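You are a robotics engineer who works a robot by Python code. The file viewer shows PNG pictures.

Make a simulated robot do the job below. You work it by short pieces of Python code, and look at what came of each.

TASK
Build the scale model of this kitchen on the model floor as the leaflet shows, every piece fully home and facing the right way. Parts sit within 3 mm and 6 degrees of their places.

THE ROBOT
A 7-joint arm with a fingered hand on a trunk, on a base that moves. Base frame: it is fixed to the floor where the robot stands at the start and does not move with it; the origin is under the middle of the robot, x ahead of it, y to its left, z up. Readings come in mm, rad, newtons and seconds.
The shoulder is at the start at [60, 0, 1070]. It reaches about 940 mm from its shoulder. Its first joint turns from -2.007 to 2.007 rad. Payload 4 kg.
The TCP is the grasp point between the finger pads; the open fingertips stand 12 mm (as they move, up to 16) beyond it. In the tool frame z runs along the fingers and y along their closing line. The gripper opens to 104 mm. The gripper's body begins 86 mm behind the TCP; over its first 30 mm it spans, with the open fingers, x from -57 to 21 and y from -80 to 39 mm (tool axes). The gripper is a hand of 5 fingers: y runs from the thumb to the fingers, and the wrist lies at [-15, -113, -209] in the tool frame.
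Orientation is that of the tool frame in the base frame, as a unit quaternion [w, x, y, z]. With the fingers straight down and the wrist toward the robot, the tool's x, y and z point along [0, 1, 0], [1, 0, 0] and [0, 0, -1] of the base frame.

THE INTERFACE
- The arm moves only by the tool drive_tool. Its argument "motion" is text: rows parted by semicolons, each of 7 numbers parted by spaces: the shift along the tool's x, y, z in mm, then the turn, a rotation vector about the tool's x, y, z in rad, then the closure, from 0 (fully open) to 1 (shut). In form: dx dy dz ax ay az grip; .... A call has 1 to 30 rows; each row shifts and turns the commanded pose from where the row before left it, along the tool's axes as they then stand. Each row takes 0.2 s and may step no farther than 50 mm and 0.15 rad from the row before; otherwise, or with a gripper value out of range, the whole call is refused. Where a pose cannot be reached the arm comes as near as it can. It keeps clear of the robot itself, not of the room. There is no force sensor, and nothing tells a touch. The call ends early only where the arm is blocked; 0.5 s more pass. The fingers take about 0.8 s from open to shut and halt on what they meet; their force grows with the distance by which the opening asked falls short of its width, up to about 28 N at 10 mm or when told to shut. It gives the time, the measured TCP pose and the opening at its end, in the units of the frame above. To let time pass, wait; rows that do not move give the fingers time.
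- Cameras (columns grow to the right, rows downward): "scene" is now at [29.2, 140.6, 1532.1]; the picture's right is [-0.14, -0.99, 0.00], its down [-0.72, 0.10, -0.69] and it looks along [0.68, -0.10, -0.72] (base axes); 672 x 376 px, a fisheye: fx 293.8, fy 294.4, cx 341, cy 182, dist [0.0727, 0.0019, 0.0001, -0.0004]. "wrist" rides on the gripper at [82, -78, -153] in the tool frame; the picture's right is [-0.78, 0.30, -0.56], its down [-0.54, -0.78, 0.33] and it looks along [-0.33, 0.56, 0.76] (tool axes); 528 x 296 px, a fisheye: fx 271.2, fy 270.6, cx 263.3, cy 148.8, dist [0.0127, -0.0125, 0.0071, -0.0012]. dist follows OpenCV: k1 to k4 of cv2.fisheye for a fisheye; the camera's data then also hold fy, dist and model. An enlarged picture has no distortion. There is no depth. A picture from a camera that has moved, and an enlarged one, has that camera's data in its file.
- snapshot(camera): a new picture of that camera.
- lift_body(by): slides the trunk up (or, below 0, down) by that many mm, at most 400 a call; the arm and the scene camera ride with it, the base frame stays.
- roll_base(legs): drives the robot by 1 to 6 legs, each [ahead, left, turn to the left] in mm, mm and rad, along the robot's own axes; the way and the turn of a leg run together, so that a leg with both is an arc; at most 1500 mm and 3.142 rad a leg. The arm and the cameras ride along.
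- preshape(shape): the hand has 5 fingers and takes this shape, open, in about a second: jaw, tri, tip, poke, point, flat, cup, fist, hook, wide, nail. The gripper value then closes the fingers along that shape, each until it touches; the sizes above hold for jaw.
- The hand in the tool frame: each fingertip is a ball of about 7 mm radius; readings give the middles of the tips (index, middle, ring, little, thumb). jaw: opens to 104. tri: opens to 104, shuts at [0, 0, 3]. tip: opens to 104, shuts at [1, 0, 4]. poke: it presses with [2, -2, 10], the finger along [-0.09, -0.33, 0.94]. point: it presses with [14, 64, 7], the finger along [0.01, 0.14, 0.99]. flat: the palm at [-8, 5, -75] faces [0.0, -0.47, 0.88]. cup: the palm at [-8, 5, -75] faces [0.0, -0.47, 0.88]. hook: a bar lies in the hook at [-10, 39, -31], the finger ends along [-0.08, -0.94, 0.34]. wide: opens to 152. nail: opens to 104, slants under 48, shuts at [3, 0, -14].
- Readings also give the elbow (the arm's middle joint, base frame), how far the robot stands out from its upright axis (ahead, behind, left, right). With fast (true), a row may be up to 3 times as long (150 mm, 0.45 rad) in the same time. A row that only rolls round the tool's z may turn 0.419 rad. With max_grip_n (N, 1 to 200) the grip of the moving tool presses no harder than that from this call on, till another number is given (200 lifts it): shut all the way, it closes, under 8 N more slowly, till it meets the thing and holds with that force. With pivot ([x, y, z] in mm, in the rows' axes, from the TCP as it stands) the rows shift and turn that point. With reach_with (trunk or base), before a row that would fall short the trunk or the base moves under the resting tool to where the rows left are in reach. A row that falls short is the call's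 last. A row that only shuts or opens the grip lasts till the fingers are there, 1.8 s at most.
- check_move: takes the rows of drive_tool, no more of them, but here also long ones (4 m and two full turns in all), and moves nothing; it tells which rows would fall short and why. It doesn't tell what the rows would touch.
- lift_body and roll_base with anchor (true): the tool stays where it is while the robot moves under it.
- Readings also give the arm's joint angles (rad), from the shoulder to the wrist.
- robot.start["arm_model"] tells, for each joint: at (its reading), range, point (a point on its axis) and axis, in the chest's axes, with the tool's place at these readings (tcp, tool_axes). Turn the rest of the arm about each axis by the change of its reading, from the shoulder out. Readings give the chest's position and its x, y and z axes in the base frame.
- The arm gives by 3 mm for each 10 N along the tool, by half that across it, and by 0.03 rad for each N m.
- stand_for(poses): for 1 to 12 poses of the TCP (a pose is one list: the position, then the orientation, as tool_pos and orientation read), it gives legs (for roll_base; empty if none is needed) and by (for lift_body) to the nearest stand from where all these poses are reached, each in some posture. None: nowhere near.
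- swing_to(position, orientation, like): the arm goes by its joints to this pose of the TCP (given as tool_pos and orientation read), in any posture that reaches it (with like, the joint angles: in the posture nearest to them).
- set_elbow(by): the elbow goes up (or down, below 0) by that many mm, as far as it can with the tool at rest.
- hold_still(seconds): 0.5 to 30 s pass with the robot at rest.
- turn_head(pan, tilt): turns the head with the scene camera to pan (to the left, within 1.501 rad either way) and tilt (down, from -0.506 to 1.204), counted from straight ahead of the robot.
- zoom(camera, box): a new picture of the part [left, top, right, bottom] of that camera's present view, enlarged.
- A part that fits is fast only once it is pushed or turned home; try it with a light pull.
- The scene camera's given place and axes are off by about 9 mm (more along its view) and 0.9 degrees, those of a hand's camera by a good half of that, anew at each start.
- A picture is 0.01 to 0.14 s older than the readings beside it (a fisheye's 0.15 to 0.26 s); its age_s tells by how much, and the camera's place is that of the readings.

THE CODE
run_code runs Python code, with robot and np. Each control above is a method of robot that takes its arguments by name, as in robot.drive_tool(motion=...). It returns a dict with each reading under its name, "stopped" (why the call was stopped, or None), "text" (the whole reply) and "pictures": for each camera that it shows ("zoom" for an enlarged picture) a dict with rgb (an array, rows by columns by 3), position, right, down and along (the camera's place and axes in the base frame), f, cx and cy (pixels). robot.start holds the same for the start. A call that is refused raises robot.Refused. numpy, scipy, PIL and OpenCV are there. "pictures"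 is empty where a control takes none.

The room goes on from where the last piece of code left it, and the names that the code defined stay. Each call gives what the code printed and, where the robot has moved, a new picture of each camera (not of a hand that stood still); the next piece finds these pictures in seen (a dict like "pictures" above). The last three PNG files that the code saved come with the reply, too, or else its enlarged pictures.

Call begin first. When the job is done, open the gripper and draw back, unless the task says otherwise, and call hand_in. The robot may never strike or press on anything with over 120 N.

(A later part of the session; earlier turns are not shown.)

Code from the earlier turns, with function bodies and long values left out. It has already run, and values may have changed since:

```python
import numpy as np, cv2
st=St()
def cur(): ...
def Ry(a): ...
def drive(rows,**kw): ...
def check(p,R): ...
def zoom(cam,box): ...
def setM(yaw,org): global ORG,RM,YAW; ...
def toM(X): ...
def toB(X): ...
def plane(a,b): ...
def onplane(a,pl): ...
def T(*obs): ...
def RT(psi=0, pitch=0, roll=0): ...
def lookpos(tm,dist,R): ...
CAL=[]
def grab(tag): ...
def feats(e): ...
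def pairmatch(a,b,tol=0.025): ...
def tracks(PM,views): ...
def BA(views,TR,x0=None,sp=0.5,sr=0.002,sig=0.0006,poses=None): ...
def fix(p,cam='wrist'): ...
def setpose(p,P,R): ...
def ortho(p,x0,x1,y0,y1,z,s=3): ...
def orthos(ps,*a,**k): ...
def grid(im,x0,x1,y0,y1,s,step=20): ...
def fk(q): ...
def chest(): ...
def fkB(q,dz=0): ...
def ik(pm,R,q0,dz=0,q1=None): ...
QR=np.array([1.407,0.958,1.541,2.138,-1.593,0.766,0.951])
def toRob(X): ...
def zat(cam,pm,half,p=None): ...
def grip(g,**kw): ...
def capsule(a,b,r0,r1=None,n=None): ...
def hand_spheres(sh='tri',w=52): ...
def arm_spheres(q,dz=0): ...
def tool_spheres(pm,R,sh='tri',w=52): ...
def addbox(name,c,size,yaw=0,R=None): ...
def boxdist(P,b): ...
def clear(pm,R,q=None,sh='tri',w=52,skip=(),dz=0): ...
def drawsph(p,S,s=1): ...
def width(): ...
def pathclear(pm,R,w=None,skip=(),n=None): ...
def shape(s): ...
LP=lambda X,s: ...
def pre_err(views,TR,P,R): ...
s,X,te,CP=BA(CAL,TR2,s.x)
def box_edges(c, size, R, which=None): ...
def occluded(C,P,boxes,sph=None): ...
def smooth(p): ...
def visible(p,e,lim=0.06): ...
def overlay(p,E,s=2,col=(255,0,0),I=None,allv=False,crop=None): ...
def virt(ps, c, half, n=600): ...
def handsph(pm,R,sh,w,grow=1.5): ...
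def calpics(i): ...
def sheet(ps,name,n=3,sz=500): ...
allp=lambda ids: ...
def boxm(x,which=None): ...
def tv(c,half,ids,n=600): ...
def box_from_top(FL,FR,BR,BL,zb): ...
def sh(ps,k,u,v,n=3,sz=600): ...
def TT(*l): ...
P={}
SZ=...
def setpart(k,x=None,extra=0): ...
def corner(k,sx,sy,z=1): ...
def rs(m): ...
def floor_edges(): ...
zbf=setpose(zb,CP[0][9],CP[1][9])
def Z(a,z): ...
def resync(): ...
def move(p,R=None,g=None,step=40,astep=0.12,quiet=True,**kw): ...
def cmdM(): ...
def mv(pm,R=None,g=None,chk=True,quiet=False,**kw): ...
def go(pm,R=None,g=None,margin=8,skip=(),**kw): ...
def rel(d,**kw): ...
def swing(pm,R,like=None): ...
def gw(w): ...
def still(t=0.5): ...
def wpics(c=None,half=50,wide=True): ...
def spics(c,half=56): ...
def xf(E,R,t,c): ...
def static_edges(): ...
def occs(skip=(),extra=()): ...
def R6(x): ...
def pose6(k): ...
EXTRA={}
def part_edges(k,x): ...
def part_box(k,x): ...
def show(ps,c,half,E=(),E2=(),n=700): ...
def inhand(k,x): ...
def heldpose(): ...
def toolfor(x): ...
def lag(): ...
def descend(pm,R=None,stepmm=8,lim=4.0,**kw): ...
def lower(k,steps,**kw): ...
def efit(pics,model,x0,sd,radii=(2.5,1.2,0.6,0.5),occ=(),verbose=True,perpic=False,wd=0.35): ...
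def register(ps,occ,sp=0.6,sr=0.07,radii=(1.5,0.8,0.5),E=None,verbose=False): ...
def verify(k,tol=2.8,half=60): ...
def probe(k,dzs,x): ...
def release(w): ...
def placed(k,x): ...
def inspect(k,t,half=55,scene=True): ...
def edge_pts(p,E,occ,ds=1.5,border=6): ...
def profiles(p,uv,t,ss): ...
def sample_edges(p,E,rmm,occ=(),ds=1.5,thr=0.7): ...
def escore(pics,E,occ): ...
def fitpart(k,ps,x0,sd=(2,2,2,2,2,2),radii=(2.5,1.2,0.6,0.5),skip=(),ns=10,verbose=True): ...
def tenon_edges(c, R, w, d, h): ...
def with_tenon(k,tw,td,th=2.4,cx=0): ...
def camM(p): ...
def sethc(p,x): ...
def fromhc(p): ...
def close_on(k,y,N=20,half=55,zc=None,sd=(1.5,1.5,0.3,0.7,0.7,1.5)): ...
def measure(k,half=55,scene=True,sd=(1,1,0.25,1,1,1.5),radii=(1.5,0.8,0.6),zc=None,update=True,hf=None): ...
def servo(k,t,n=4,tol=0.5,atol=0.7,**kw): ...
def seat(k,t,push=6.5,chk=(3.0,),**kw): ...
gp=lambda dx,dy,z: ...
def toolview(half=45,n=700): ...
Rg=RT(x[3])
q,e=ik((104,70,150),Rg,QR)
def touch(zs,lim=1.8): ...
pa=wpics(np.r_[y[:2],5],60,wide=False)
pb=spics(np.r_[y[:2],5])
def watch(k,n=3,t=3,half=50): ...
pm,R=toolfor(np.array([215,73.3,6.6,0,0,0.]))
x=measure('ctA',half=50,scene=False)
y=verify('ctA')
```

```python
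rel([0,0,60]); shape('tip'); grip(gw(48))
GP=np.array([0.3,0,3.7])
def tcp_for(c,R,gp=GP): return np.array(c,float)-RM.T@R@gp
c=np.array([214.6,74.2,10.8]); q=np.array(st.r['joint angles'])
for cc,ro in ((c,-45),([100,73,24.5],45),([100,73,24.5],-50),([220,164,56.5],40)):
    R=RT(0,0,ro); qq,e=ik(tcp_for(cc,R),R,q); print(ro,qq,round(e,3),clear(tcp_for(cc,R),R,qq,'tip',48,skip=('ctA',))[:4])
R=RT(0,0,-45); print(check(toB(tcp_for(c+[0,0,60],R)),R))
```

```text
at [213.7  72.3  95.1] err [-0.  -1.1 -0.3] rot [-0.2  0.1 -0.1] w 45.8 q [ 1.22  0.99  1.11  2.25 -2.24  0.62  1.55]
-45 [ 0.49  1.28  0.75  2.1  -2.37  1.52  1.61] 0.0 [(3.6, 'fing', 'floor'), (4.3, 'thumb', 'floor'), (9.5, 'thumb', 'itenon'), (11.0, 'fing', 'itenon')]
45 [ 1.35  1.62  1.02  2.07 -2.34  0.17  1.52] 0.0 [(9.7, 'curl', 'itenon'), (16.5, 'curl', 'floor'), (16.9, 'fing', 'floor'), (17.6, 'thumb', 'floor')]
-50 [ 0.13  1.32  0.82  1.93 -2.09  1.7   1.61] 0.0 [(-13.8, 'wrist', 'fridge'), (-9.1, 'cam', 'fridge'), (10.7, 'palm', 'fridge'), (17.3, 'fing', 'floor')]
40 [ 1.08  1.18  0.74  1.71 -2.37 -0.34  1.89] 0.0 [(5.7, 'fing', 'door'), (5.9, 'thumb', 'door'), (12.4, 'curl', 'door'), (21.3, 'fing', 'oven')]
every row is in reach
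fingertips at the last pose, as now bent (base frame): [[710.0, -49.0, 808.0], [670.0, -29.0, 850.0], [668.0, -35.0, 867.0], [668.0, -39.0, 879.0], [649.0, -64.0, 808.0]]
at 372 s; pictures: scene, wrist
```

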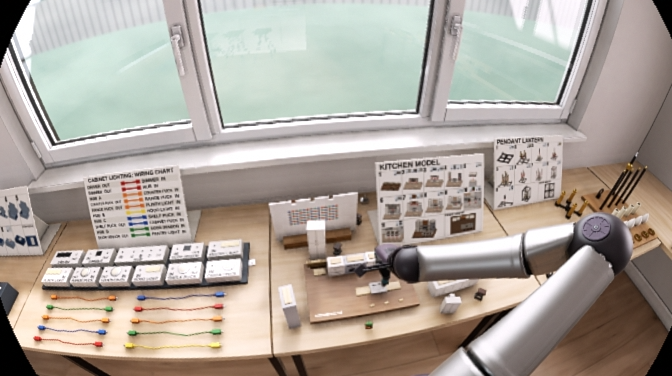

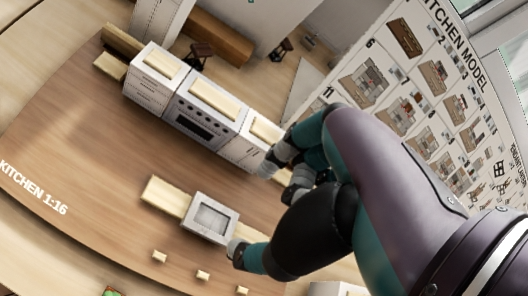

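```python
R=RT(0,0,-45)
go(tcp_for(c+[0,0,60],R),R); go(tcp_for(c+[0,0,22],R),R,skip=('ctA',),step=10)
y=verify('ctA'); c=np.r_[y[:2],11.0]
descend(tcp_for(c,R),stepmm=6); y[2]=6.8
xd=close_on('ctA',y,N=10,half=50,zc=4)
rel([0,0,10],step=4); x=watch('ctA',2,2); sheet([close_on.I,watch.I],'a.png',2,600)
```

```text
at [212.4  72.8  74.9] err [ 0.2 -1.4  1.3] rot [-0.  -0.1 -0.1] w 47.0 q [ 0.52  1.07  0.82  2.18 -2.21  1.46  1.56]
at [212.8  73.1  37.6] err [ 0.6 -1.1  2. ] rot [-0.1 -0.2 -0.2] w 47.0 q [ 0.48  1.18  0.75  2.14 -2.29  1.48  1.62]
fit ctA [215.36  72.36   7.67   0.     0.    -0.56] n 180 med 0.03 score 2.69
down at [212.8   73.19  14.63] lag [-0.16  0.84  0.8 ]
w 30.1 [[0.6, 21.7, 4.3], [-9.3, -4.0, -56.8], [-25.3, -6.1, -64.2], [-36.7, -7.0, -69.0], [0.3, -22.6, 2.4]]
fit ctA [216.53  73.06   6.65  -0.11  -0.54  -1.  ] n 106 med 0.03 score 2.70
at [213.1  72.2  22.9] err [ 0.1 -0.2 -0.9] rot [-0.2 -0.3 -0.1] w 30.1 q [ 0.47  1.22  0.73  2.12 -2.32  1.49  1.63]
fit ctA [214.85  72.97  17.59  -0.45  -1.24  -0.96] n 109 med 0.05 score 2.61
  w 30.1 [[0.6, 21.7, 4.3], [-9.1, -2.1, -59.0], [0.3, -22.6, 2.4]]
fit ctA [214.47  72.81  17.72  -0.49  -1.21  -1.03] n 109 med 0.03 score 2.63
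  w 30.1 [[0.6, 21.7, 4.3], [-9.1, -2.1, -59.0], [0.3, -22.6, 2.4]]
at 386 s; pictures: scene, wrist, a.png
```

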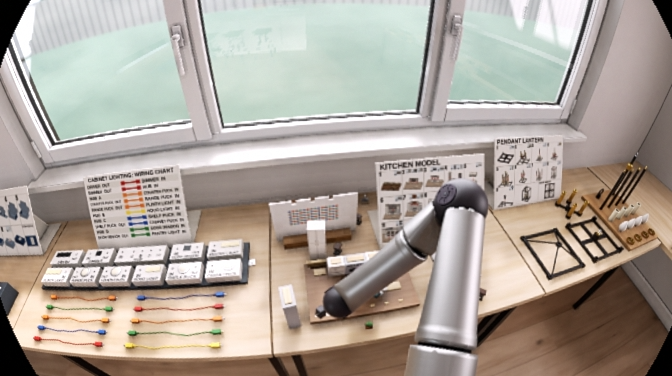

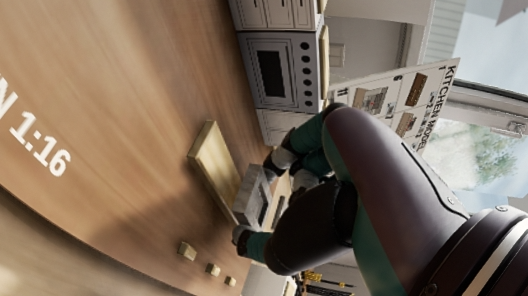

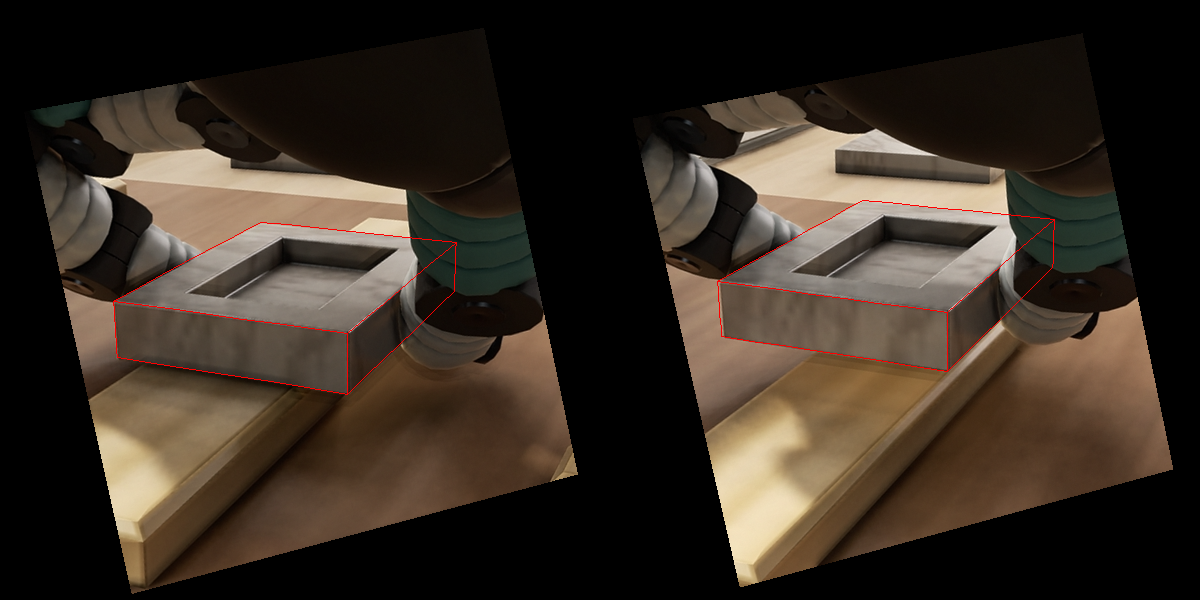

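```python
def reframe(k,k2,Rrel):
    # new body axes: R2 = R @ Rrel
    def conv(t,R):
        cen=t+R@[0,0,SZ[k][2]/2]; R2=R@Rrel; return cen-R2@[0,0,SZ[k2][2]/2],R2
    st.hold=(k2,)+conv(*st.hold[1:]); st.hc=conv(*st.hc)
inhand('ctA',x); SZ['ctS']=(8.6,36,49.1); reframe('ctA','ctS',Ry(-90))
rel([0,0,26],step=8)
cc=np.array([214.6,73.3,46])
for ro in (-15,15,44):
    R=RT(0,0,ro); go(tcp_for(cc,R),R,astep=0.08)
print(heldpose())
pm,R=toolfor(np.array([215,73.3,11,0,0,0.])); go(pm,R,step=4,astep=0.03); still()
x=measure('ctS',half=50,scene=2,sd=(1.5,1.5,1,2,2,2))
```

```text
at [212.6  74.3  50.5] err [-0.4  1.9  0.7] rot [-0.2 -0.1 -0.1] w 30.1 q [ 0.49  1.14  0.78  2.15 -2.27  1.47  1.6 ]
at [214.8  74.5  51.2] err [0.9 1.2 1.6] rot [-0.   0.2  0.1] w 30.1 q [ 0.94  1.06  0.94  2.23 -2.38  0.92  1.65]
at [217.4  73.9  50.1] err [1.6 0.6 0.6] rot [-0.1 -0.1 -0.1] w 30.1 q [ 1.28  1.14  0.97  2.14 -2.37  0.31  1.59]
at [218.3  74.2  49.2] err [1.  0.9 0.8] rot [ 0.  -0.1 -0. ] w 30.1 q [ 1.32  1.22  0.76  1.94 -2.3  -0.33  1.65]
[216.55  73.35  22.47  -1.05  -2.2    0.51]
at [218.2  74.2  37.4] err [1.4 1.4 0.5] rot [-0.2 -0.1 -0.1] w 30.1 q [ 1.34  1.28  0.76  1.92 -2.29 -0.35  1.61]
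meas [217.05  72.53   9.92  -0.8    0.82  -0.27] moved in hand [-0.15 -0.61  0.16 -0.68  0.72  0.03] n 233 med 0.14
at 395 s; pictures: scene, wrist, a.png
```

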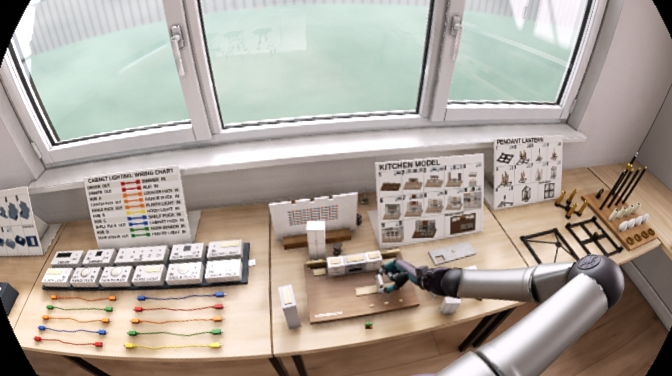

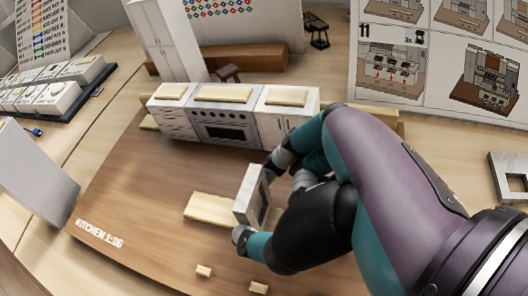

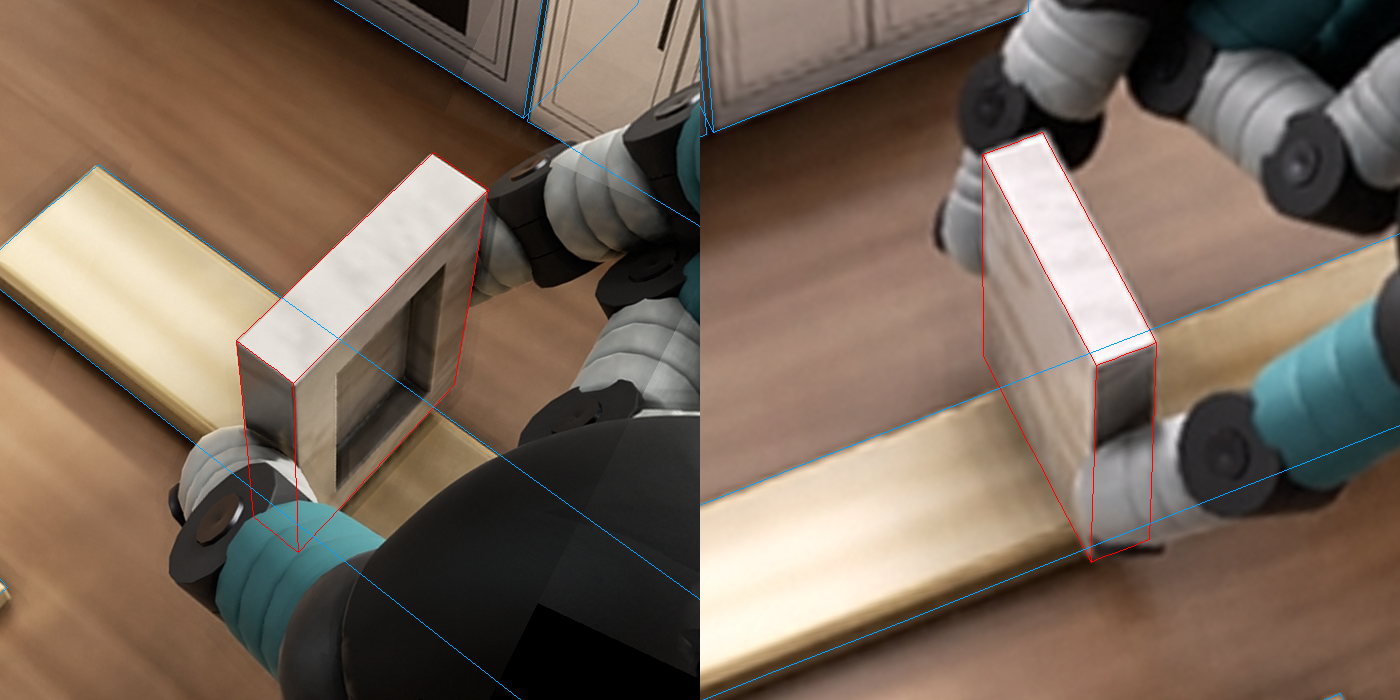

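```python
for k in ('ctA',): SZ[k]=(49.1,36,8.9)
SZ['ctS']=(8.9,36,49.1)
inhand('ctS',x)
pm,R=toolfor(np.array([216,73.3,6.3,0,0,0.])); mv(pm,R,step=1.5,astep=0.01); still()
x=measure('ctS',half=50,scene=False,sd=(1,1,0.7,1,1,1))
def slowopen(w0,w1,n=6):
    st.grip=gw(w1); drive([[0,0,0,0,0,0,gw(w)] for w in np.linspace(w0,w1,n)]); still()
slowopen(30,50)
rel([14,0,20],step=5); rel([10,0,35],step=10); st.hold=None
P.pop('ctA'); setpart('ctS',np.r_[x[:2],6.8,x[5],SZ['ctS']]); y=verify('ctS'); verify.I.save('a.png')
```

```text
at [217.8  73.2  33.4] err [2.4 0.1 0.1] rot [0.1 0.2 0.2] w 30.4 q [ 1.35  1.3   0.77  1.92 -2.3  -0.34  1.58]
meas [215.55  73.35   6.07   0.27  -0.2    0.45] moved in hand [-0.06  0.43 -0.4   0.02 -0.51  0.26] n 109 med 0.02
at [229.6  72.3  54.3] err [ 0.2 -0.8  1. ] rot [0.1 0.2 0.3] w 50.4 q [ 1.36  1.23  0.76  1.92 -2.32 -0.39  1.65]
at [240.3  73.9  87.7] err [ 0.9  0.7 -0.6] rot [0.1 0.2 0.3] w 50.4 q [ 1.35  1.1   0.75  1.94 -2.3  -0.46  1.72]
fit ctS [214.93  73.91   6.72   0.     0.     0.9 ] n 107 med 0.02 score 3.12
at 403 s; pictures: scene, wrist, a.png
```

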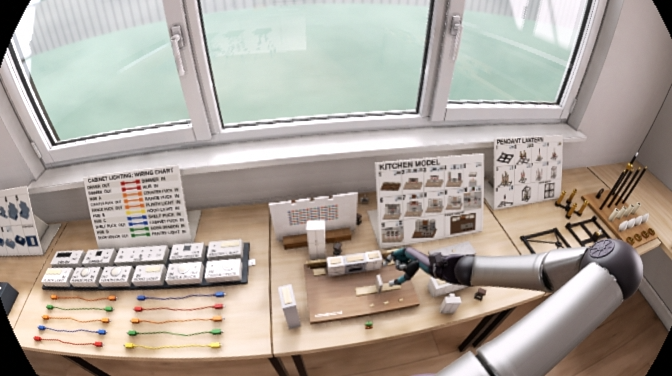

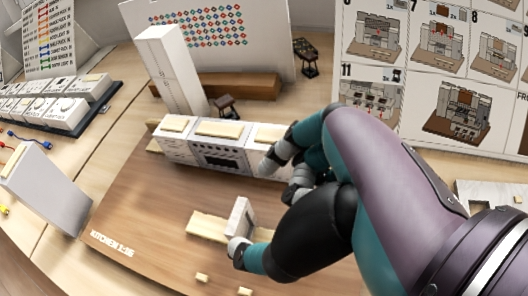

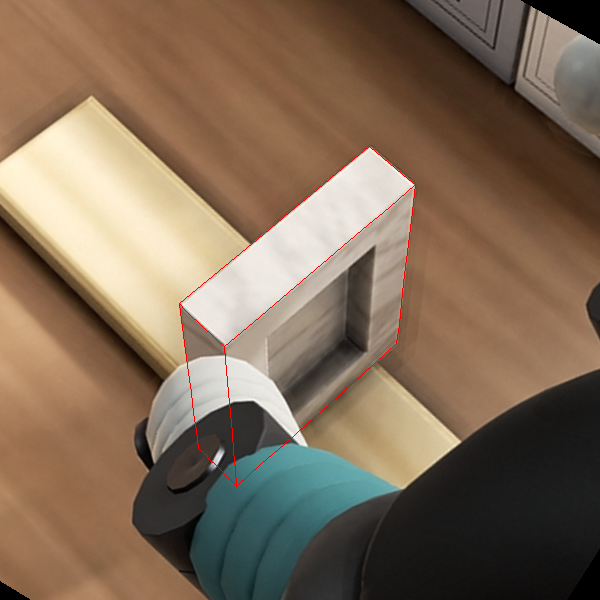

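```python
setpart('ctS',[215.2,73.7,6.8,0.7,*SZ['ctS']])
cc=np.array([215.2,73.7,95])
for ro in (15,-20,-55):
    R=RT(0.7,0,ro); go(tcp_for(cc,R),R,astep=0.1)
go(tcp_for([195,73.7,60],R),R,step=10,margin=2)
y=verify('ctS')
c=np.array([215.2,73.7,31.3])
print(pathclear(tcp_for(c,R),R))
descend(tcp_for(c,R),stepmm=6); still()
pb=register(spics(c),occs(),sp=3,sr=0.2,radii=(3,1.5,0.8)); pa=wpics(c,50,wide=False)
sheet([show(pa,c,45,part_edges('ctS',pose6('ctS')),n=600),show(pb,c,45,part_edges('ctS',pose6('ctS')),n=600)],'a.png',2,600)
tips=toM(cur()[0]+np.array(st.r['fingertips'])[[0,4]]@cur()[1].T); print(tips)
```

```text
at [216.8  73.8  99.1] err [0.3 0.1 0.6] rot [ 0.   0.1 -0.1] w 50.4 q [ 1.25  0.89  0.95  2.17 -2.24  0.15  1.64]
at [216.   73.9  99. ] err [1.8 0.2 0.5] rot [ 0.   0.  -0.1] w 50.4 q [ 0.82  0.79  0.88  2.26 -2.21  0.83  1.66]
at [212.1  72.8  97.1] err [-0.3 -0.9 -0.2] rot [ 0.   0.2 -0. ] w 50.4 q [ 0.29  0.97  0.66  2.16 -2.1   1.48  1.58]
at [193.   74.3  63.7] err [0.9 0.7 1.4] rot [-0.1  0.1  0. ] w 50.4 q [ 0.22  1.09  0.63  2.1  -2.12  1.54  1.63]
fit ctS [216.74  73.4    7.41   0.     0.     1.08] n 170 med 0.09 score 3.01
[(6.9, 'thumb', 'ctS'), (7.0, 'fing', 'ctS'), (10.4, 'curl', 'ctS'), (19.1, 'fing', 'oven')]
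down at [214.95  74.7   33.93] lag [2.61 1.04 0.26]
[[218.53 107.19  31.35]
 [218.21  41.38  32.26]]
at 416 s; pictures: scene, wrist, a.png
```

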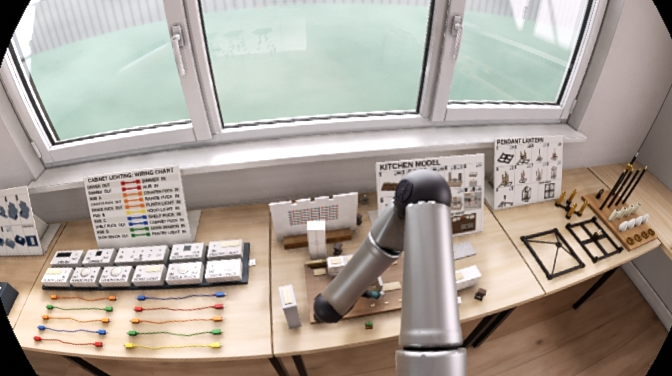

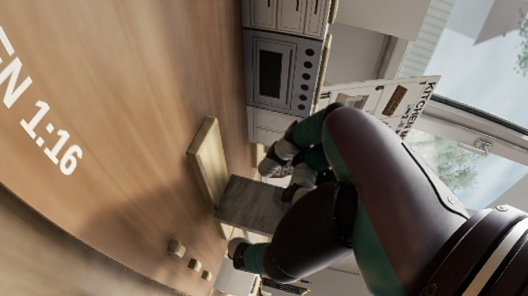

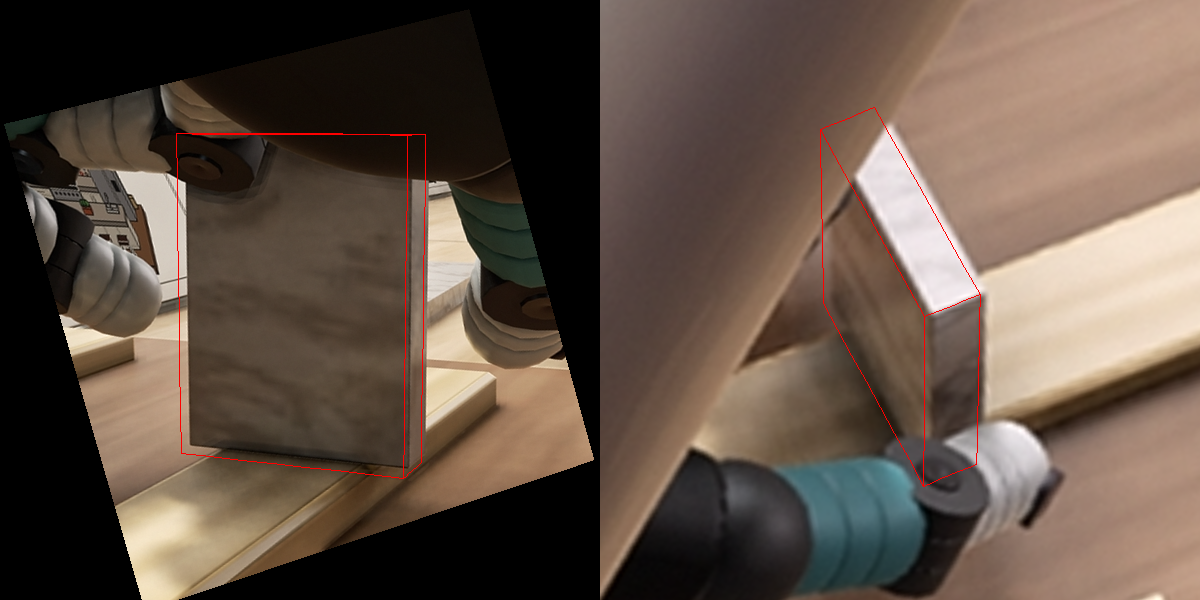

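```python
def tipsM(): return toM(cur()[0]+np.array(st.r['fingertips'])@cur()[1].T)
rel([-2,-0.7,0],step=2); still(); print(tipsM()[[0,4]])
pb=register(spics(c),occs(),sp=3,sr=0.2,radii=(3,1.5,0.8)); v=virt(pb,c,45,600)
I=drawsph(v,{'t':[list(t)+[7.5] for t in tipsM()[[0,4]]]}); I=overlay(v,part_edges('ctS',pose6('ctS')),1,I=I); I.save('a.png')
```

```text
at [212.2  74.3  33.1] err [ 1.9  1.3 -0.5] rot [-0.1  0.1  0. ] w 50.4 q [ 0.24  1.17  0.57  2.08 -2.2   1.52  1.67]
[[215.54 106.83  30.55]
 [215.22  41.03  31.46]]
at 417 s; pictures: scene, wrist, a.png
```

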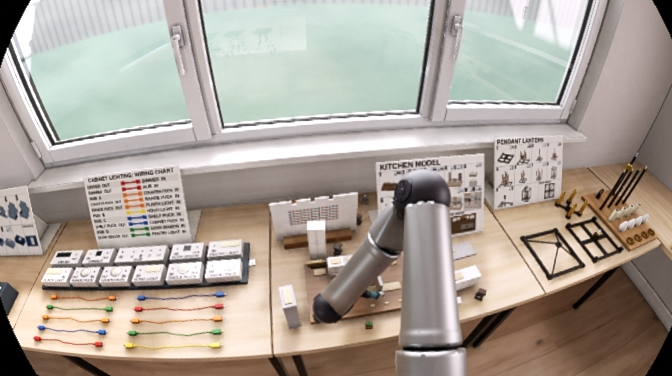

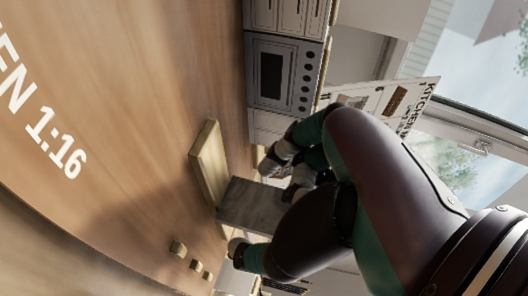

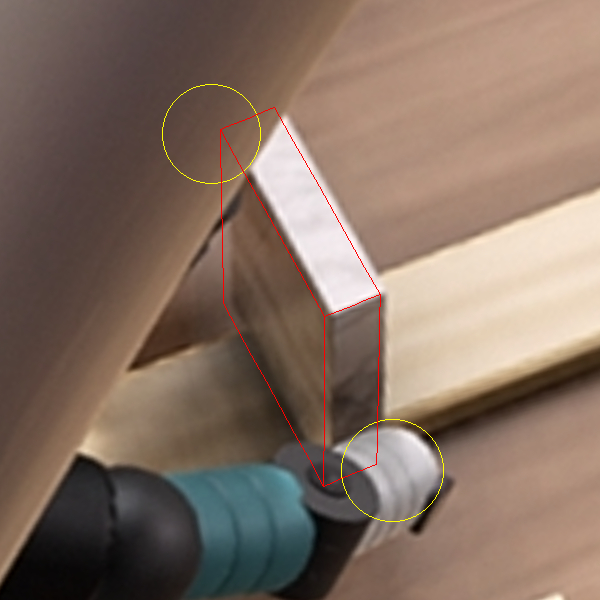

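```python
y=np.array([215.8,73.6,6.8,0,0,0.7])
xd=close_on('ctS',y,N=10,half=50)
rel([0,0,8],step=4); x=watch('ctS',2,2); inhand('ctS',x)
assert width()>29
reframe('ctS','ctA',Ry(-90)); P.pop('ctS')
cc=np.array([215,73.5,40])
for ro in (-25,5,35):
    R=RT(0.7,0,ro); go(tcp_for(cc,R),R,astep=0.08)
print(heldpose()); still()
x=measure('ctA',half=50,scene=2,sd=(1.5,1.5,1,2,2,2))
```

```text
w 28.9 [[-0.3, 21.7, 4.0], [-8.0, -3.2, -58.0], [-24.7, -5.9, -65.2], [-36.8, -5.8, -69.6], [0.1, -23.9, 3.2]]
fit ctS [219.09  74.67   6.47  -0.21  -0.77   1.86] n 62 med 0.02 score 2.66
at [211.7  73.7  40.7] err [ 1.3  0.7 -0.9] rot [-0.1  0.1  0. ] w 30.0 q [ 0.24  1.15  0.58  2.09 -2.19  1.52  1.66]
fit ctS [218.81  72.72  15.67   0.31  -0.95   1.13] n 56 med 0.01 score 3.75
  w 30.0 [[-0.3, 21.7, 4.0], [-8.1, -3.1, -59.2], [1.4, -24.6, 2.9]]
fit ctS [219.    72.24  16.01  -0.54  -0.99   1.93] n 55 med 0.00 score 3.69
  w 29.8 [[-0.1, 21.1, 4.8], [-8.1, -3.1, -59.2], [0.1, -24.6, 2.9]]
at [213.3  73.4  44.2] err [-0.4 -0.1  0.7] rot [0.1 0.1 0. ] w 29.1 q [ 0.65  0.97  0.72  2.22 -2.37  1.01  1.79]
at [216.5  74.8  43.3] err [ 0.9  1.3 -0.3] rot [-0.1 -0.  -0.1] w 29.1 q [ 1.1   1.02  0.85  2.18 -2.58  0.43  1.87]
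at [219.7  73.5  42.4] err [ 2.3 -0.1 -0.4] rot [0.  0.1 0.2] w 29.1 q [ 1.33  1.22  0.84  1.99 -2.42 -0.14  1.69]
[216.34  73.    30.2    1.22  -1.01   1.22]
meas [218.73  72.41  31.27  -1.21   1.33   0.84] moved in hand [-0.13 -0.5   1.23 -2.44  2.25 -0.39] n 168 med 0.09
at 431 s; pictures: scene, wrist, a.png
```

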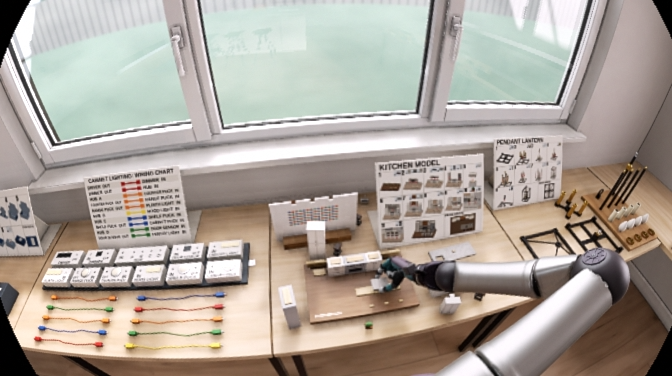

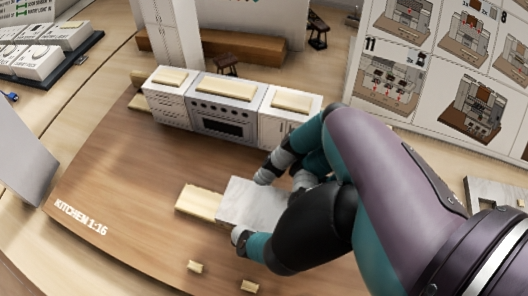

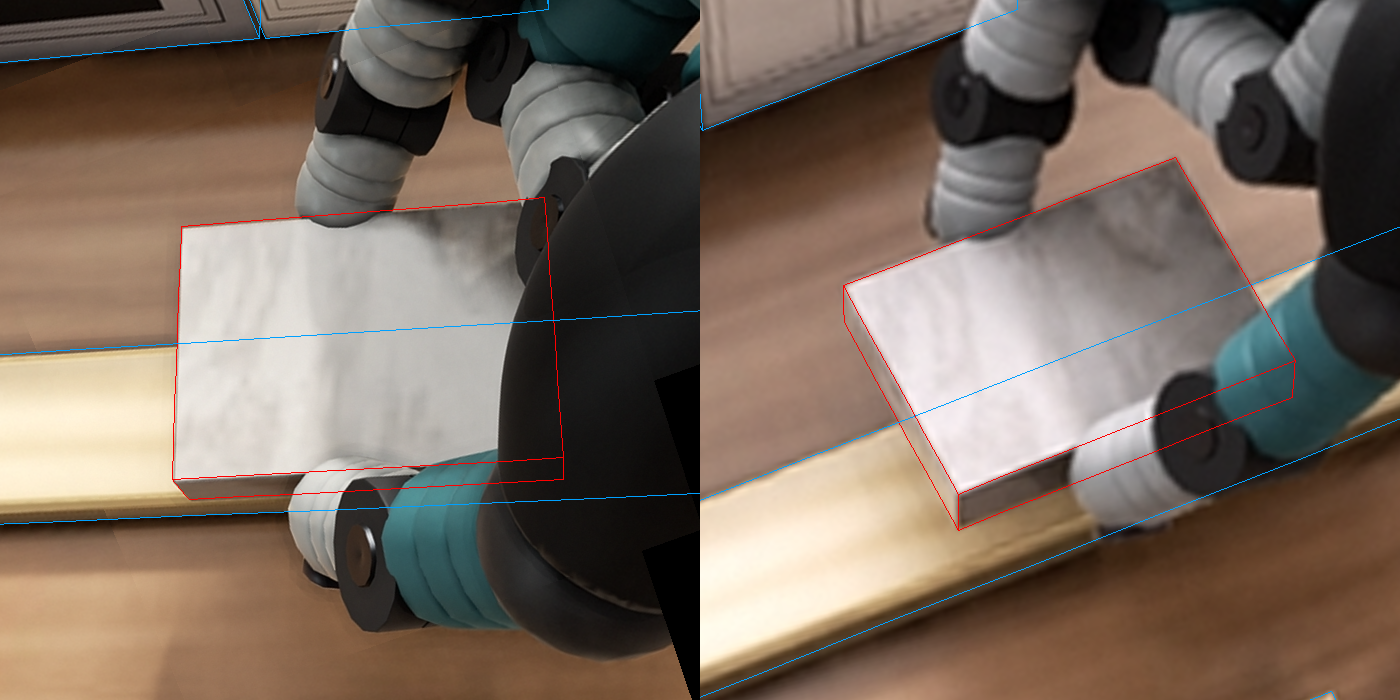

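```python
inhand('ctA',x)
pm,R=toolfor(np.array([215,73.3,6.6,0,0,0.])); mv(pm,R,step=5,astep=0.02); print(width())
slowopen(30,48,4)
rel([8,0,40],step=8); st.hold=None
go([215,73,90],RT(0),astep=0.1); shape('tri'); grip(gw(50))
setpart('ctA',[215,73.3,6.8,0,*SZ['ctA']])
go([215,73.3,38],step=15,skip=('ctA',)); y=verify('ctA'); verify.I.save('a.png')
```

```text
at [215.   74.4  17.9] err [ 1.6  0.2 -0.2] rot [-0.   0.3  0. ] w 29.1 q [ 1.37  1.34  0.87  1.99 -2.44 -0.04  1.61]
29.1
at [221.9  74.7  57.6] err [ 0.5  0.5 -0.5] rot [-0.   0.3  0. ] w 46.6 q [ 1.36  1.18  0.87  2.02 -2.37 -0.12  1.65]
at [218.   72.7  91.2] err [ 3.  -0.3  1.2] rot [ 0.3  0.2 -0.1] w 46.6 q [ 1.13  0.89  0.98  2.23 -2.3   0.49  1.68]
at [216.2  74.3  35.7] err [ 1.2  1.  -2.3] rot [ 0.1  0.2 -0.1] w 49.9 q [ 1.11  1.1   0.93  2.2  -2.49  0.62  1.72]
fit ctA [215.18  73.87   6.14   0.     0.    -0.24] n 142 med 0.09 score 2.96
at 442 s; pictures: scene, wrist, a.png
```

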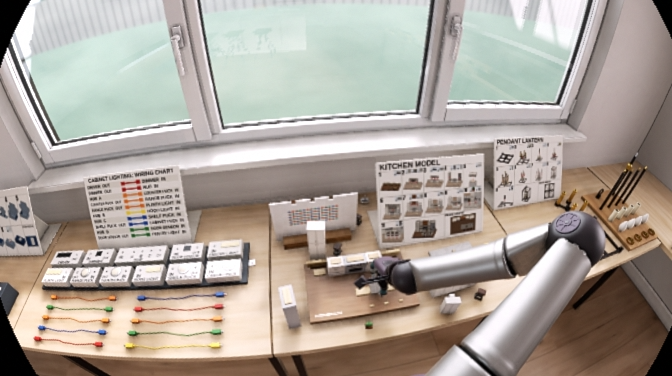

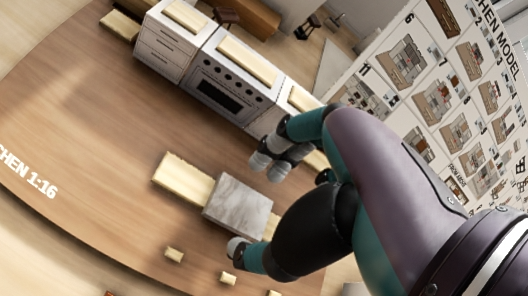

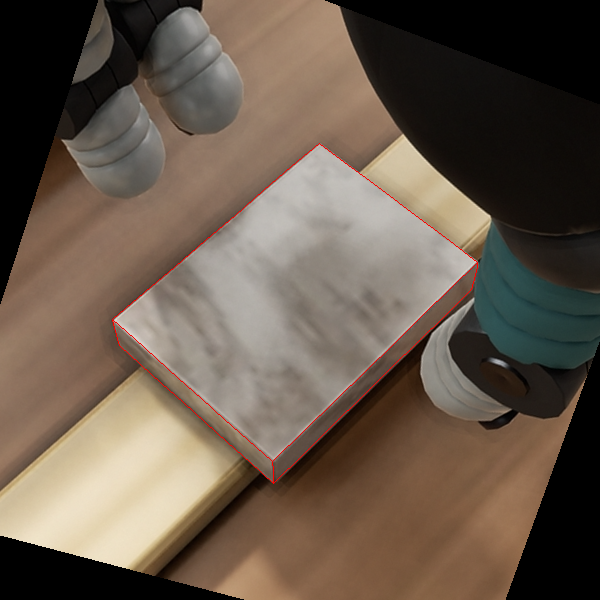

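```python
descend(np.r_[y[:2],15.2],stepmm=7); y[2]=6.8
xd=close_on('ctA',y,N=10,half=50)
rel([0,0,8],step=4); x=watch('ctA',3,3); inhand('ctA',x); print(x[2]+4.45-tipsM()[[0,1,4],2])
assert width()>29.6
tgt=np.array([99.6,164.1,52.2,0,0,0.])
pm,R=toolfor(np.array([160,100,66,0,0,0.])); go(pm,R,step=15,margin=0)
pm,R=toolfor(tgt+[0,-20,16,0,0,0]); go(pm,R,step=15,margin=3)
pm,R=toolfor(tgt+[0,0,10,0,0,0]); go(pm,R,step=8,margin=1); still()
x=measure('ctA',half=50,scene=2,sd=(1.5,1.5,0.6,1.5,1.5,2)); print(heldpose())
```

```text
down at [217.2   74.63  14.43] lag [ 2.02  0.76 -0.77]
w 30.9 [[8.7, 22.2, 4.2], [-9.5, 22.3, 3.3], [-23.9, -6.7, -62.8], [-36.1, -6.2, -69.1], [0.5, -23.9, 3.5]]
fit ctA [215.28  73.25   8.06  -0.53   0.7    0.11] n 107 med 0.07 score 2.76
at [217.   73.5  21.4] err [ 1.8 -0.3 -1.8] rot [ 0.1  0.2 -0.1] w 30.9 q [ 1.1   1.15  0.9   2.18 -2.55  0.63  1.74]
fit ctA [215.28  73.85  14.46  -1.29  -0.76  -1.15] n 101 med 0.03 score 2.92
  w 29.8 [[8.7, 22.2, 4.2], [-9.5, 22.3, 3.3], [1.3, -24.2, 3.2]]
fit ctA [215.58  73.67  14.87  -2.19  -0.7   -0.31] n 103 med 0.03 score 3.04
  w 31.0 [[8.7, 22.2, 4.2], [-9.5, 22.3, 3.3], [-0.3, -23.9, 3.1]]
fit ctA [215.56  73.65  14.92  -2.22  -0.68  -0.31] n 103 med 0.03 score 3.03
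  w 31.0 [[8.7, 22.2, 4.2], [-9.5, 22.3, 3.3], [-0.3, -23.9, 3.1]]
[2.06 1.23 1.08]
at [161.7  99.5  74.4] err [ 2.  -0.4  0.1] rot [-0.2  0.1  0.1] w 29.1 q [ 0.97  1.03  1.01  2.19 -2.35  0.68  1.75]
at [101.7 144.5  76.7] err [2.4 0.5 0.2] rot [0.1 0.1 0.1] w 30.6 q [ 0.75  1.07  1.02  2.04 -2.23  0.76  1.74]
at [100.4 163.8  69.6] err [ 1.1 -0.2 -0.9] rot [0.1 0.1 0.1] w 30.6 q [ 0.72  1.1   1.    1.98 -2.21  0.74  1.7 ]
meas [ 98.87 162.27  63.45   1.65  -0.67   0.25] moved in hand [-0.02 -0.13 -0.28  1.65 -0.65  0.25] n 180 med 0.09
[ 99.6 164.1  62.2  -0.    0.   -0. ]
at 463 s; pictures: scene, wrist, a.png
```

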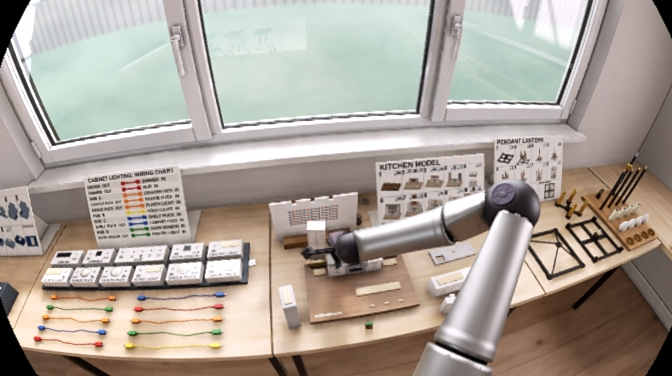

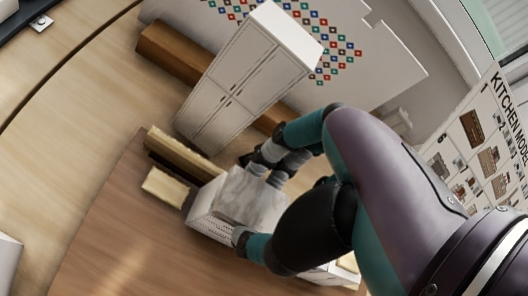

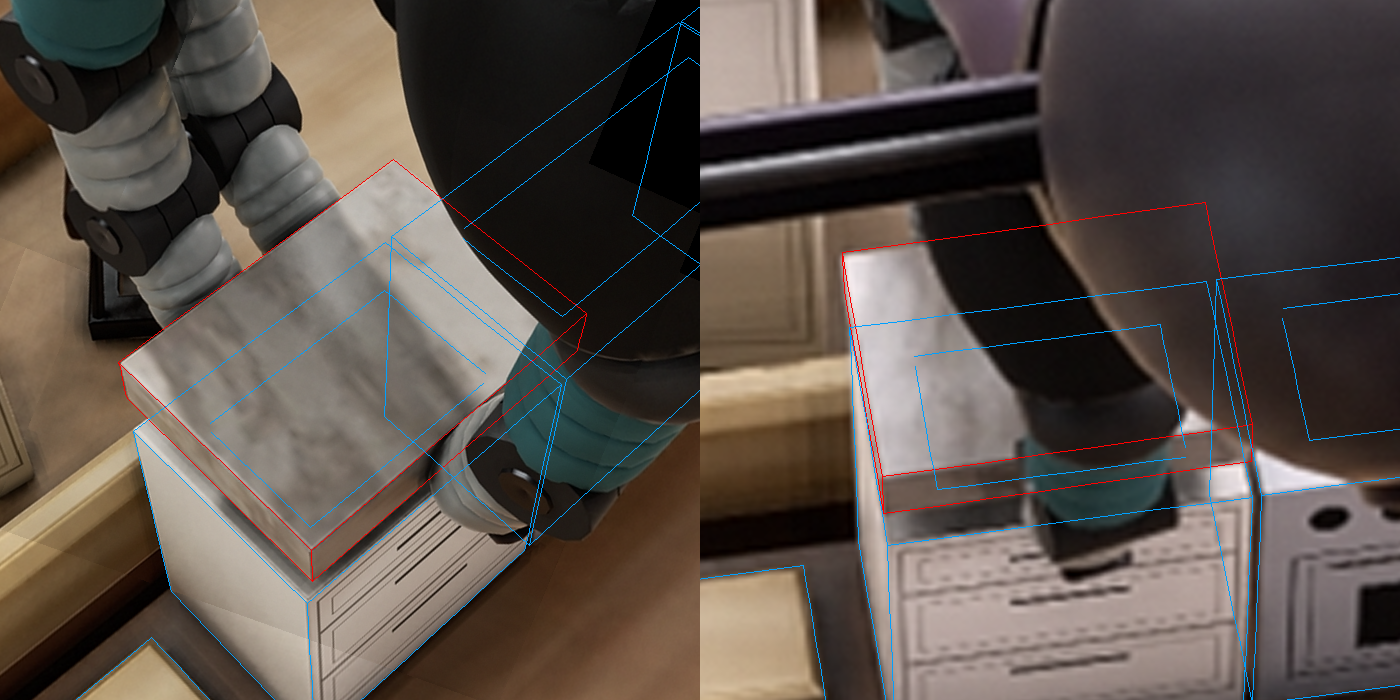

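```python
inhand('ctA',x)
x=servo('ctA',tgt+[0,0,7,0,0,0],tol=0.6,atol=1.2,half=50)
rel([0,0,1.0-(heldpose()[2]-tgt[2])],step=2,quiet=True,chk=False); still(); x=measure('ctA',half=50,sd=(1,1,0.7,1.5,1.5,1.5)); print(x-tgt,lag())
assert x[2]-tgt[2]<3.2 and abs(x[3:5]).max()<4
def press(top,xy,push=6.5,w=10,R=None,tipz=13.3):
    if R is None: R=st.cmd[1]
    mv(np.r_[xy,top+tipz+10],R,quiet=True,step=10)
    if abs(width()-w)>3: grip(gw(w)); still()
    mv(np.r_[xy,top+tipz+3],quiet=True,step=4,chk=False); l0=lag()[2]; out=[]
    for d in (-1,-3.5,-push):
        mv(np.r_[xy,top+tipz+d],quiet=True,step=2,chk=False); out.append((round(toM(cur()[0])[2]-tipz,1),round(lag()[2],1)))
        if lag()[2]>10: break
    print('press: free lag %.1f'%l0,'(top, lag)',np.array(out).tolist())
    mv(np.r_[xy,top+tipz+12],quiet=True,step=6,chk=False)
slowopen(30,48,3); rel([0,0,28],step=8); st.hold=None
press(61.1,tgt[:2],R=RT(0))
rel([0,-5,30],g=gw(50)); still(); x=inspect('ctA',tgt,half=50)
```

```text
meas [ 99.25 164.73  59.79  -0.55  -0.86  -0.32] moved in hand [ 0.13 -0.06  0.08 -0.53 -0.81 -0.31] n 111 med 0.04
   err [-0.35  0.63  0.59 -0.55 -0.86 -0.32] lag [ 0.72  1.38 -0.75]
meas [ 99.84 164.59  58.11   0.17   0.22   0.3 ] moved in hand [ 0.01 -0.02  0.07  0.1   0.03 -0.01] n 100 med 0.05
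   err [ 0.24  0.49 -1.09  0.17  0.22  0.3 ] lag [-0.1   0.61  0.04]
meas [100.71 164.22  54.44  -0.98   3.69  -0.14] moved in hand [-0.04  0.06  0.24 -1.11  3.5  -0.26] n 97 med 0.03
[ 1.11  0.12  2.24 -0.98  3.69 -0.14] [ 2.11  0.76 -1.31]
at [101.5 166.   87.1] err [ 0.9  0.6 -1. ] rot [0.3 0.2 0.1] w 47.6 q [ 0.75  1.05  1.02  1.97 -2.11  0.68  1.64]
press: free lag -1.7 (top, lag) [[61.9, 1.8], [61.7, 4.1], [61.4, 6.8]]
at [101.2 159.3 114.8] err [ 1.6  0.2 -1.6] rot [-0.2  0.3  0.1] w 48.2 q [ 0.73  0.95  1.04  1.98 -1.94  0.68  1.55]
fit ctA [100.33 165.04  50.93  -0.47  -0.08  -0.02] n 317 med 0.04 score 3.38
   off [ 0.73  0.94 -1.27 -0.47 -0.08 -0.02]
at 479 s; pictures: scene, wrist, a.png
```

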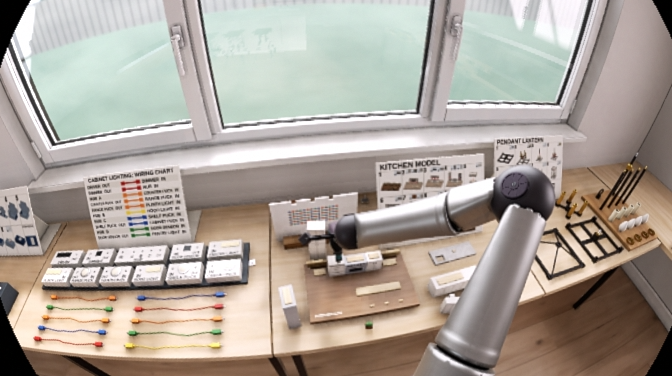

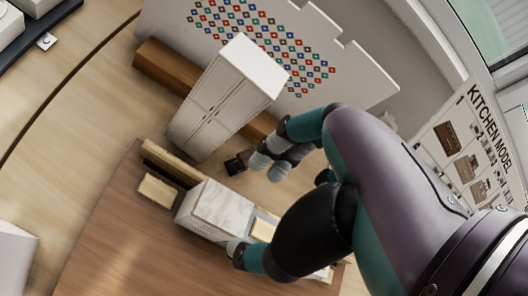

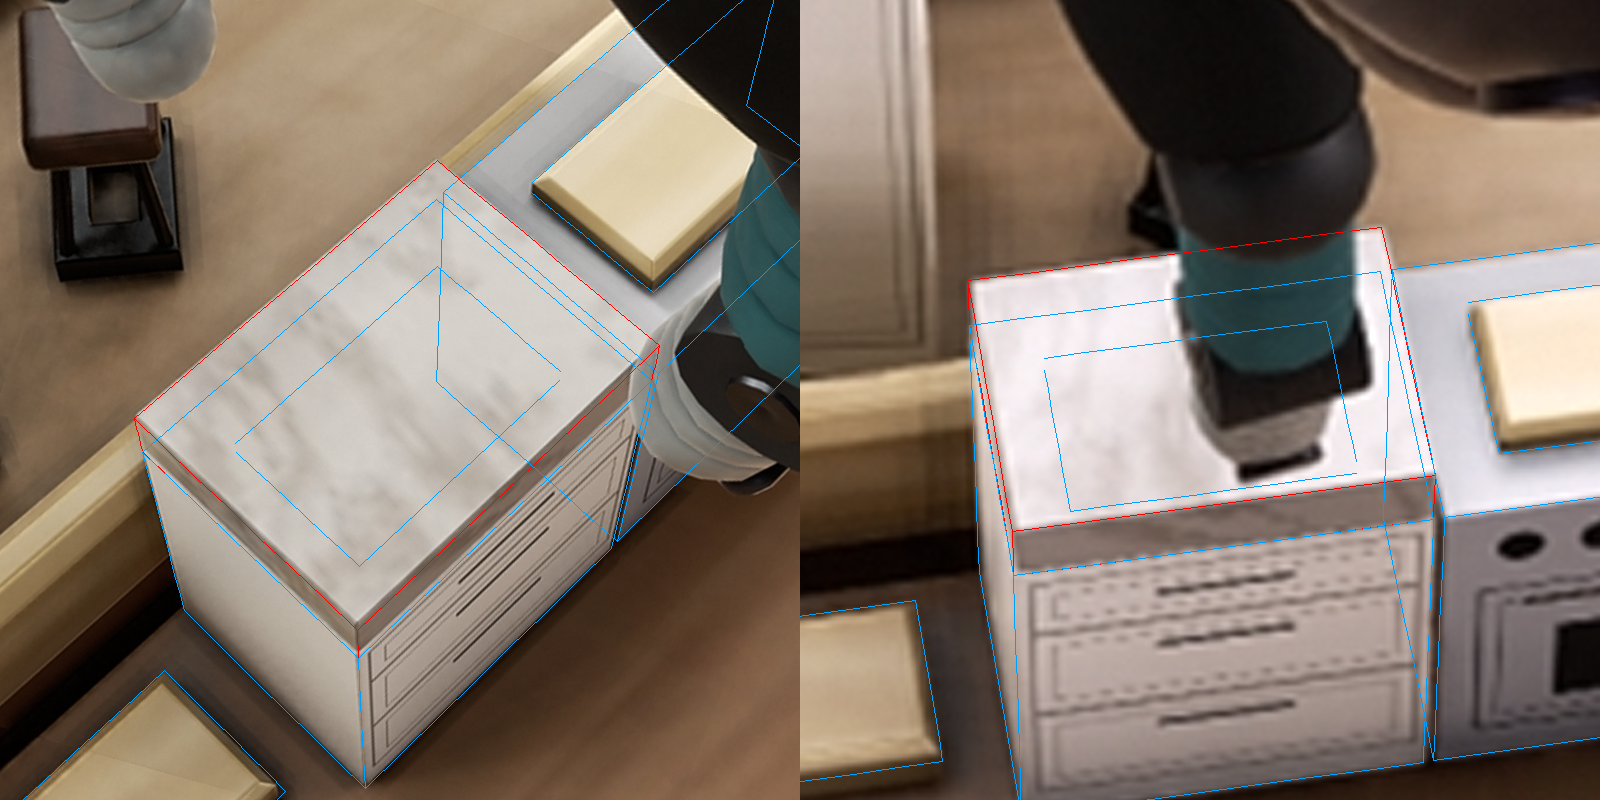

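```python
placed('ctA',tgt); EXTRA.pop('draw')
b9=calpics(9)+[zbf]; b8=calpics(8)+[setpose(CAL[8]['full'],CP[0][8],CP[1][8])]
cs=[([-30,460,10],55),([90,435,0],50),([190,462,-12],50),([275,485,0],30),([350,485,15],45),([458,485,-12],40)]
ps=[virt(b9,c,h,500) for c,h in cs]+[virt(b8,c,h,500) for c,h in cs]
sheet([ps[i] for i in (0,1,2,6,7,8)],'a.png',3,500); sheet([ps[i] for i in (3,4,5,9,10,11)],'b.png',3,500)
```

```text
at 479 s; pictures: a.png, b.png
```

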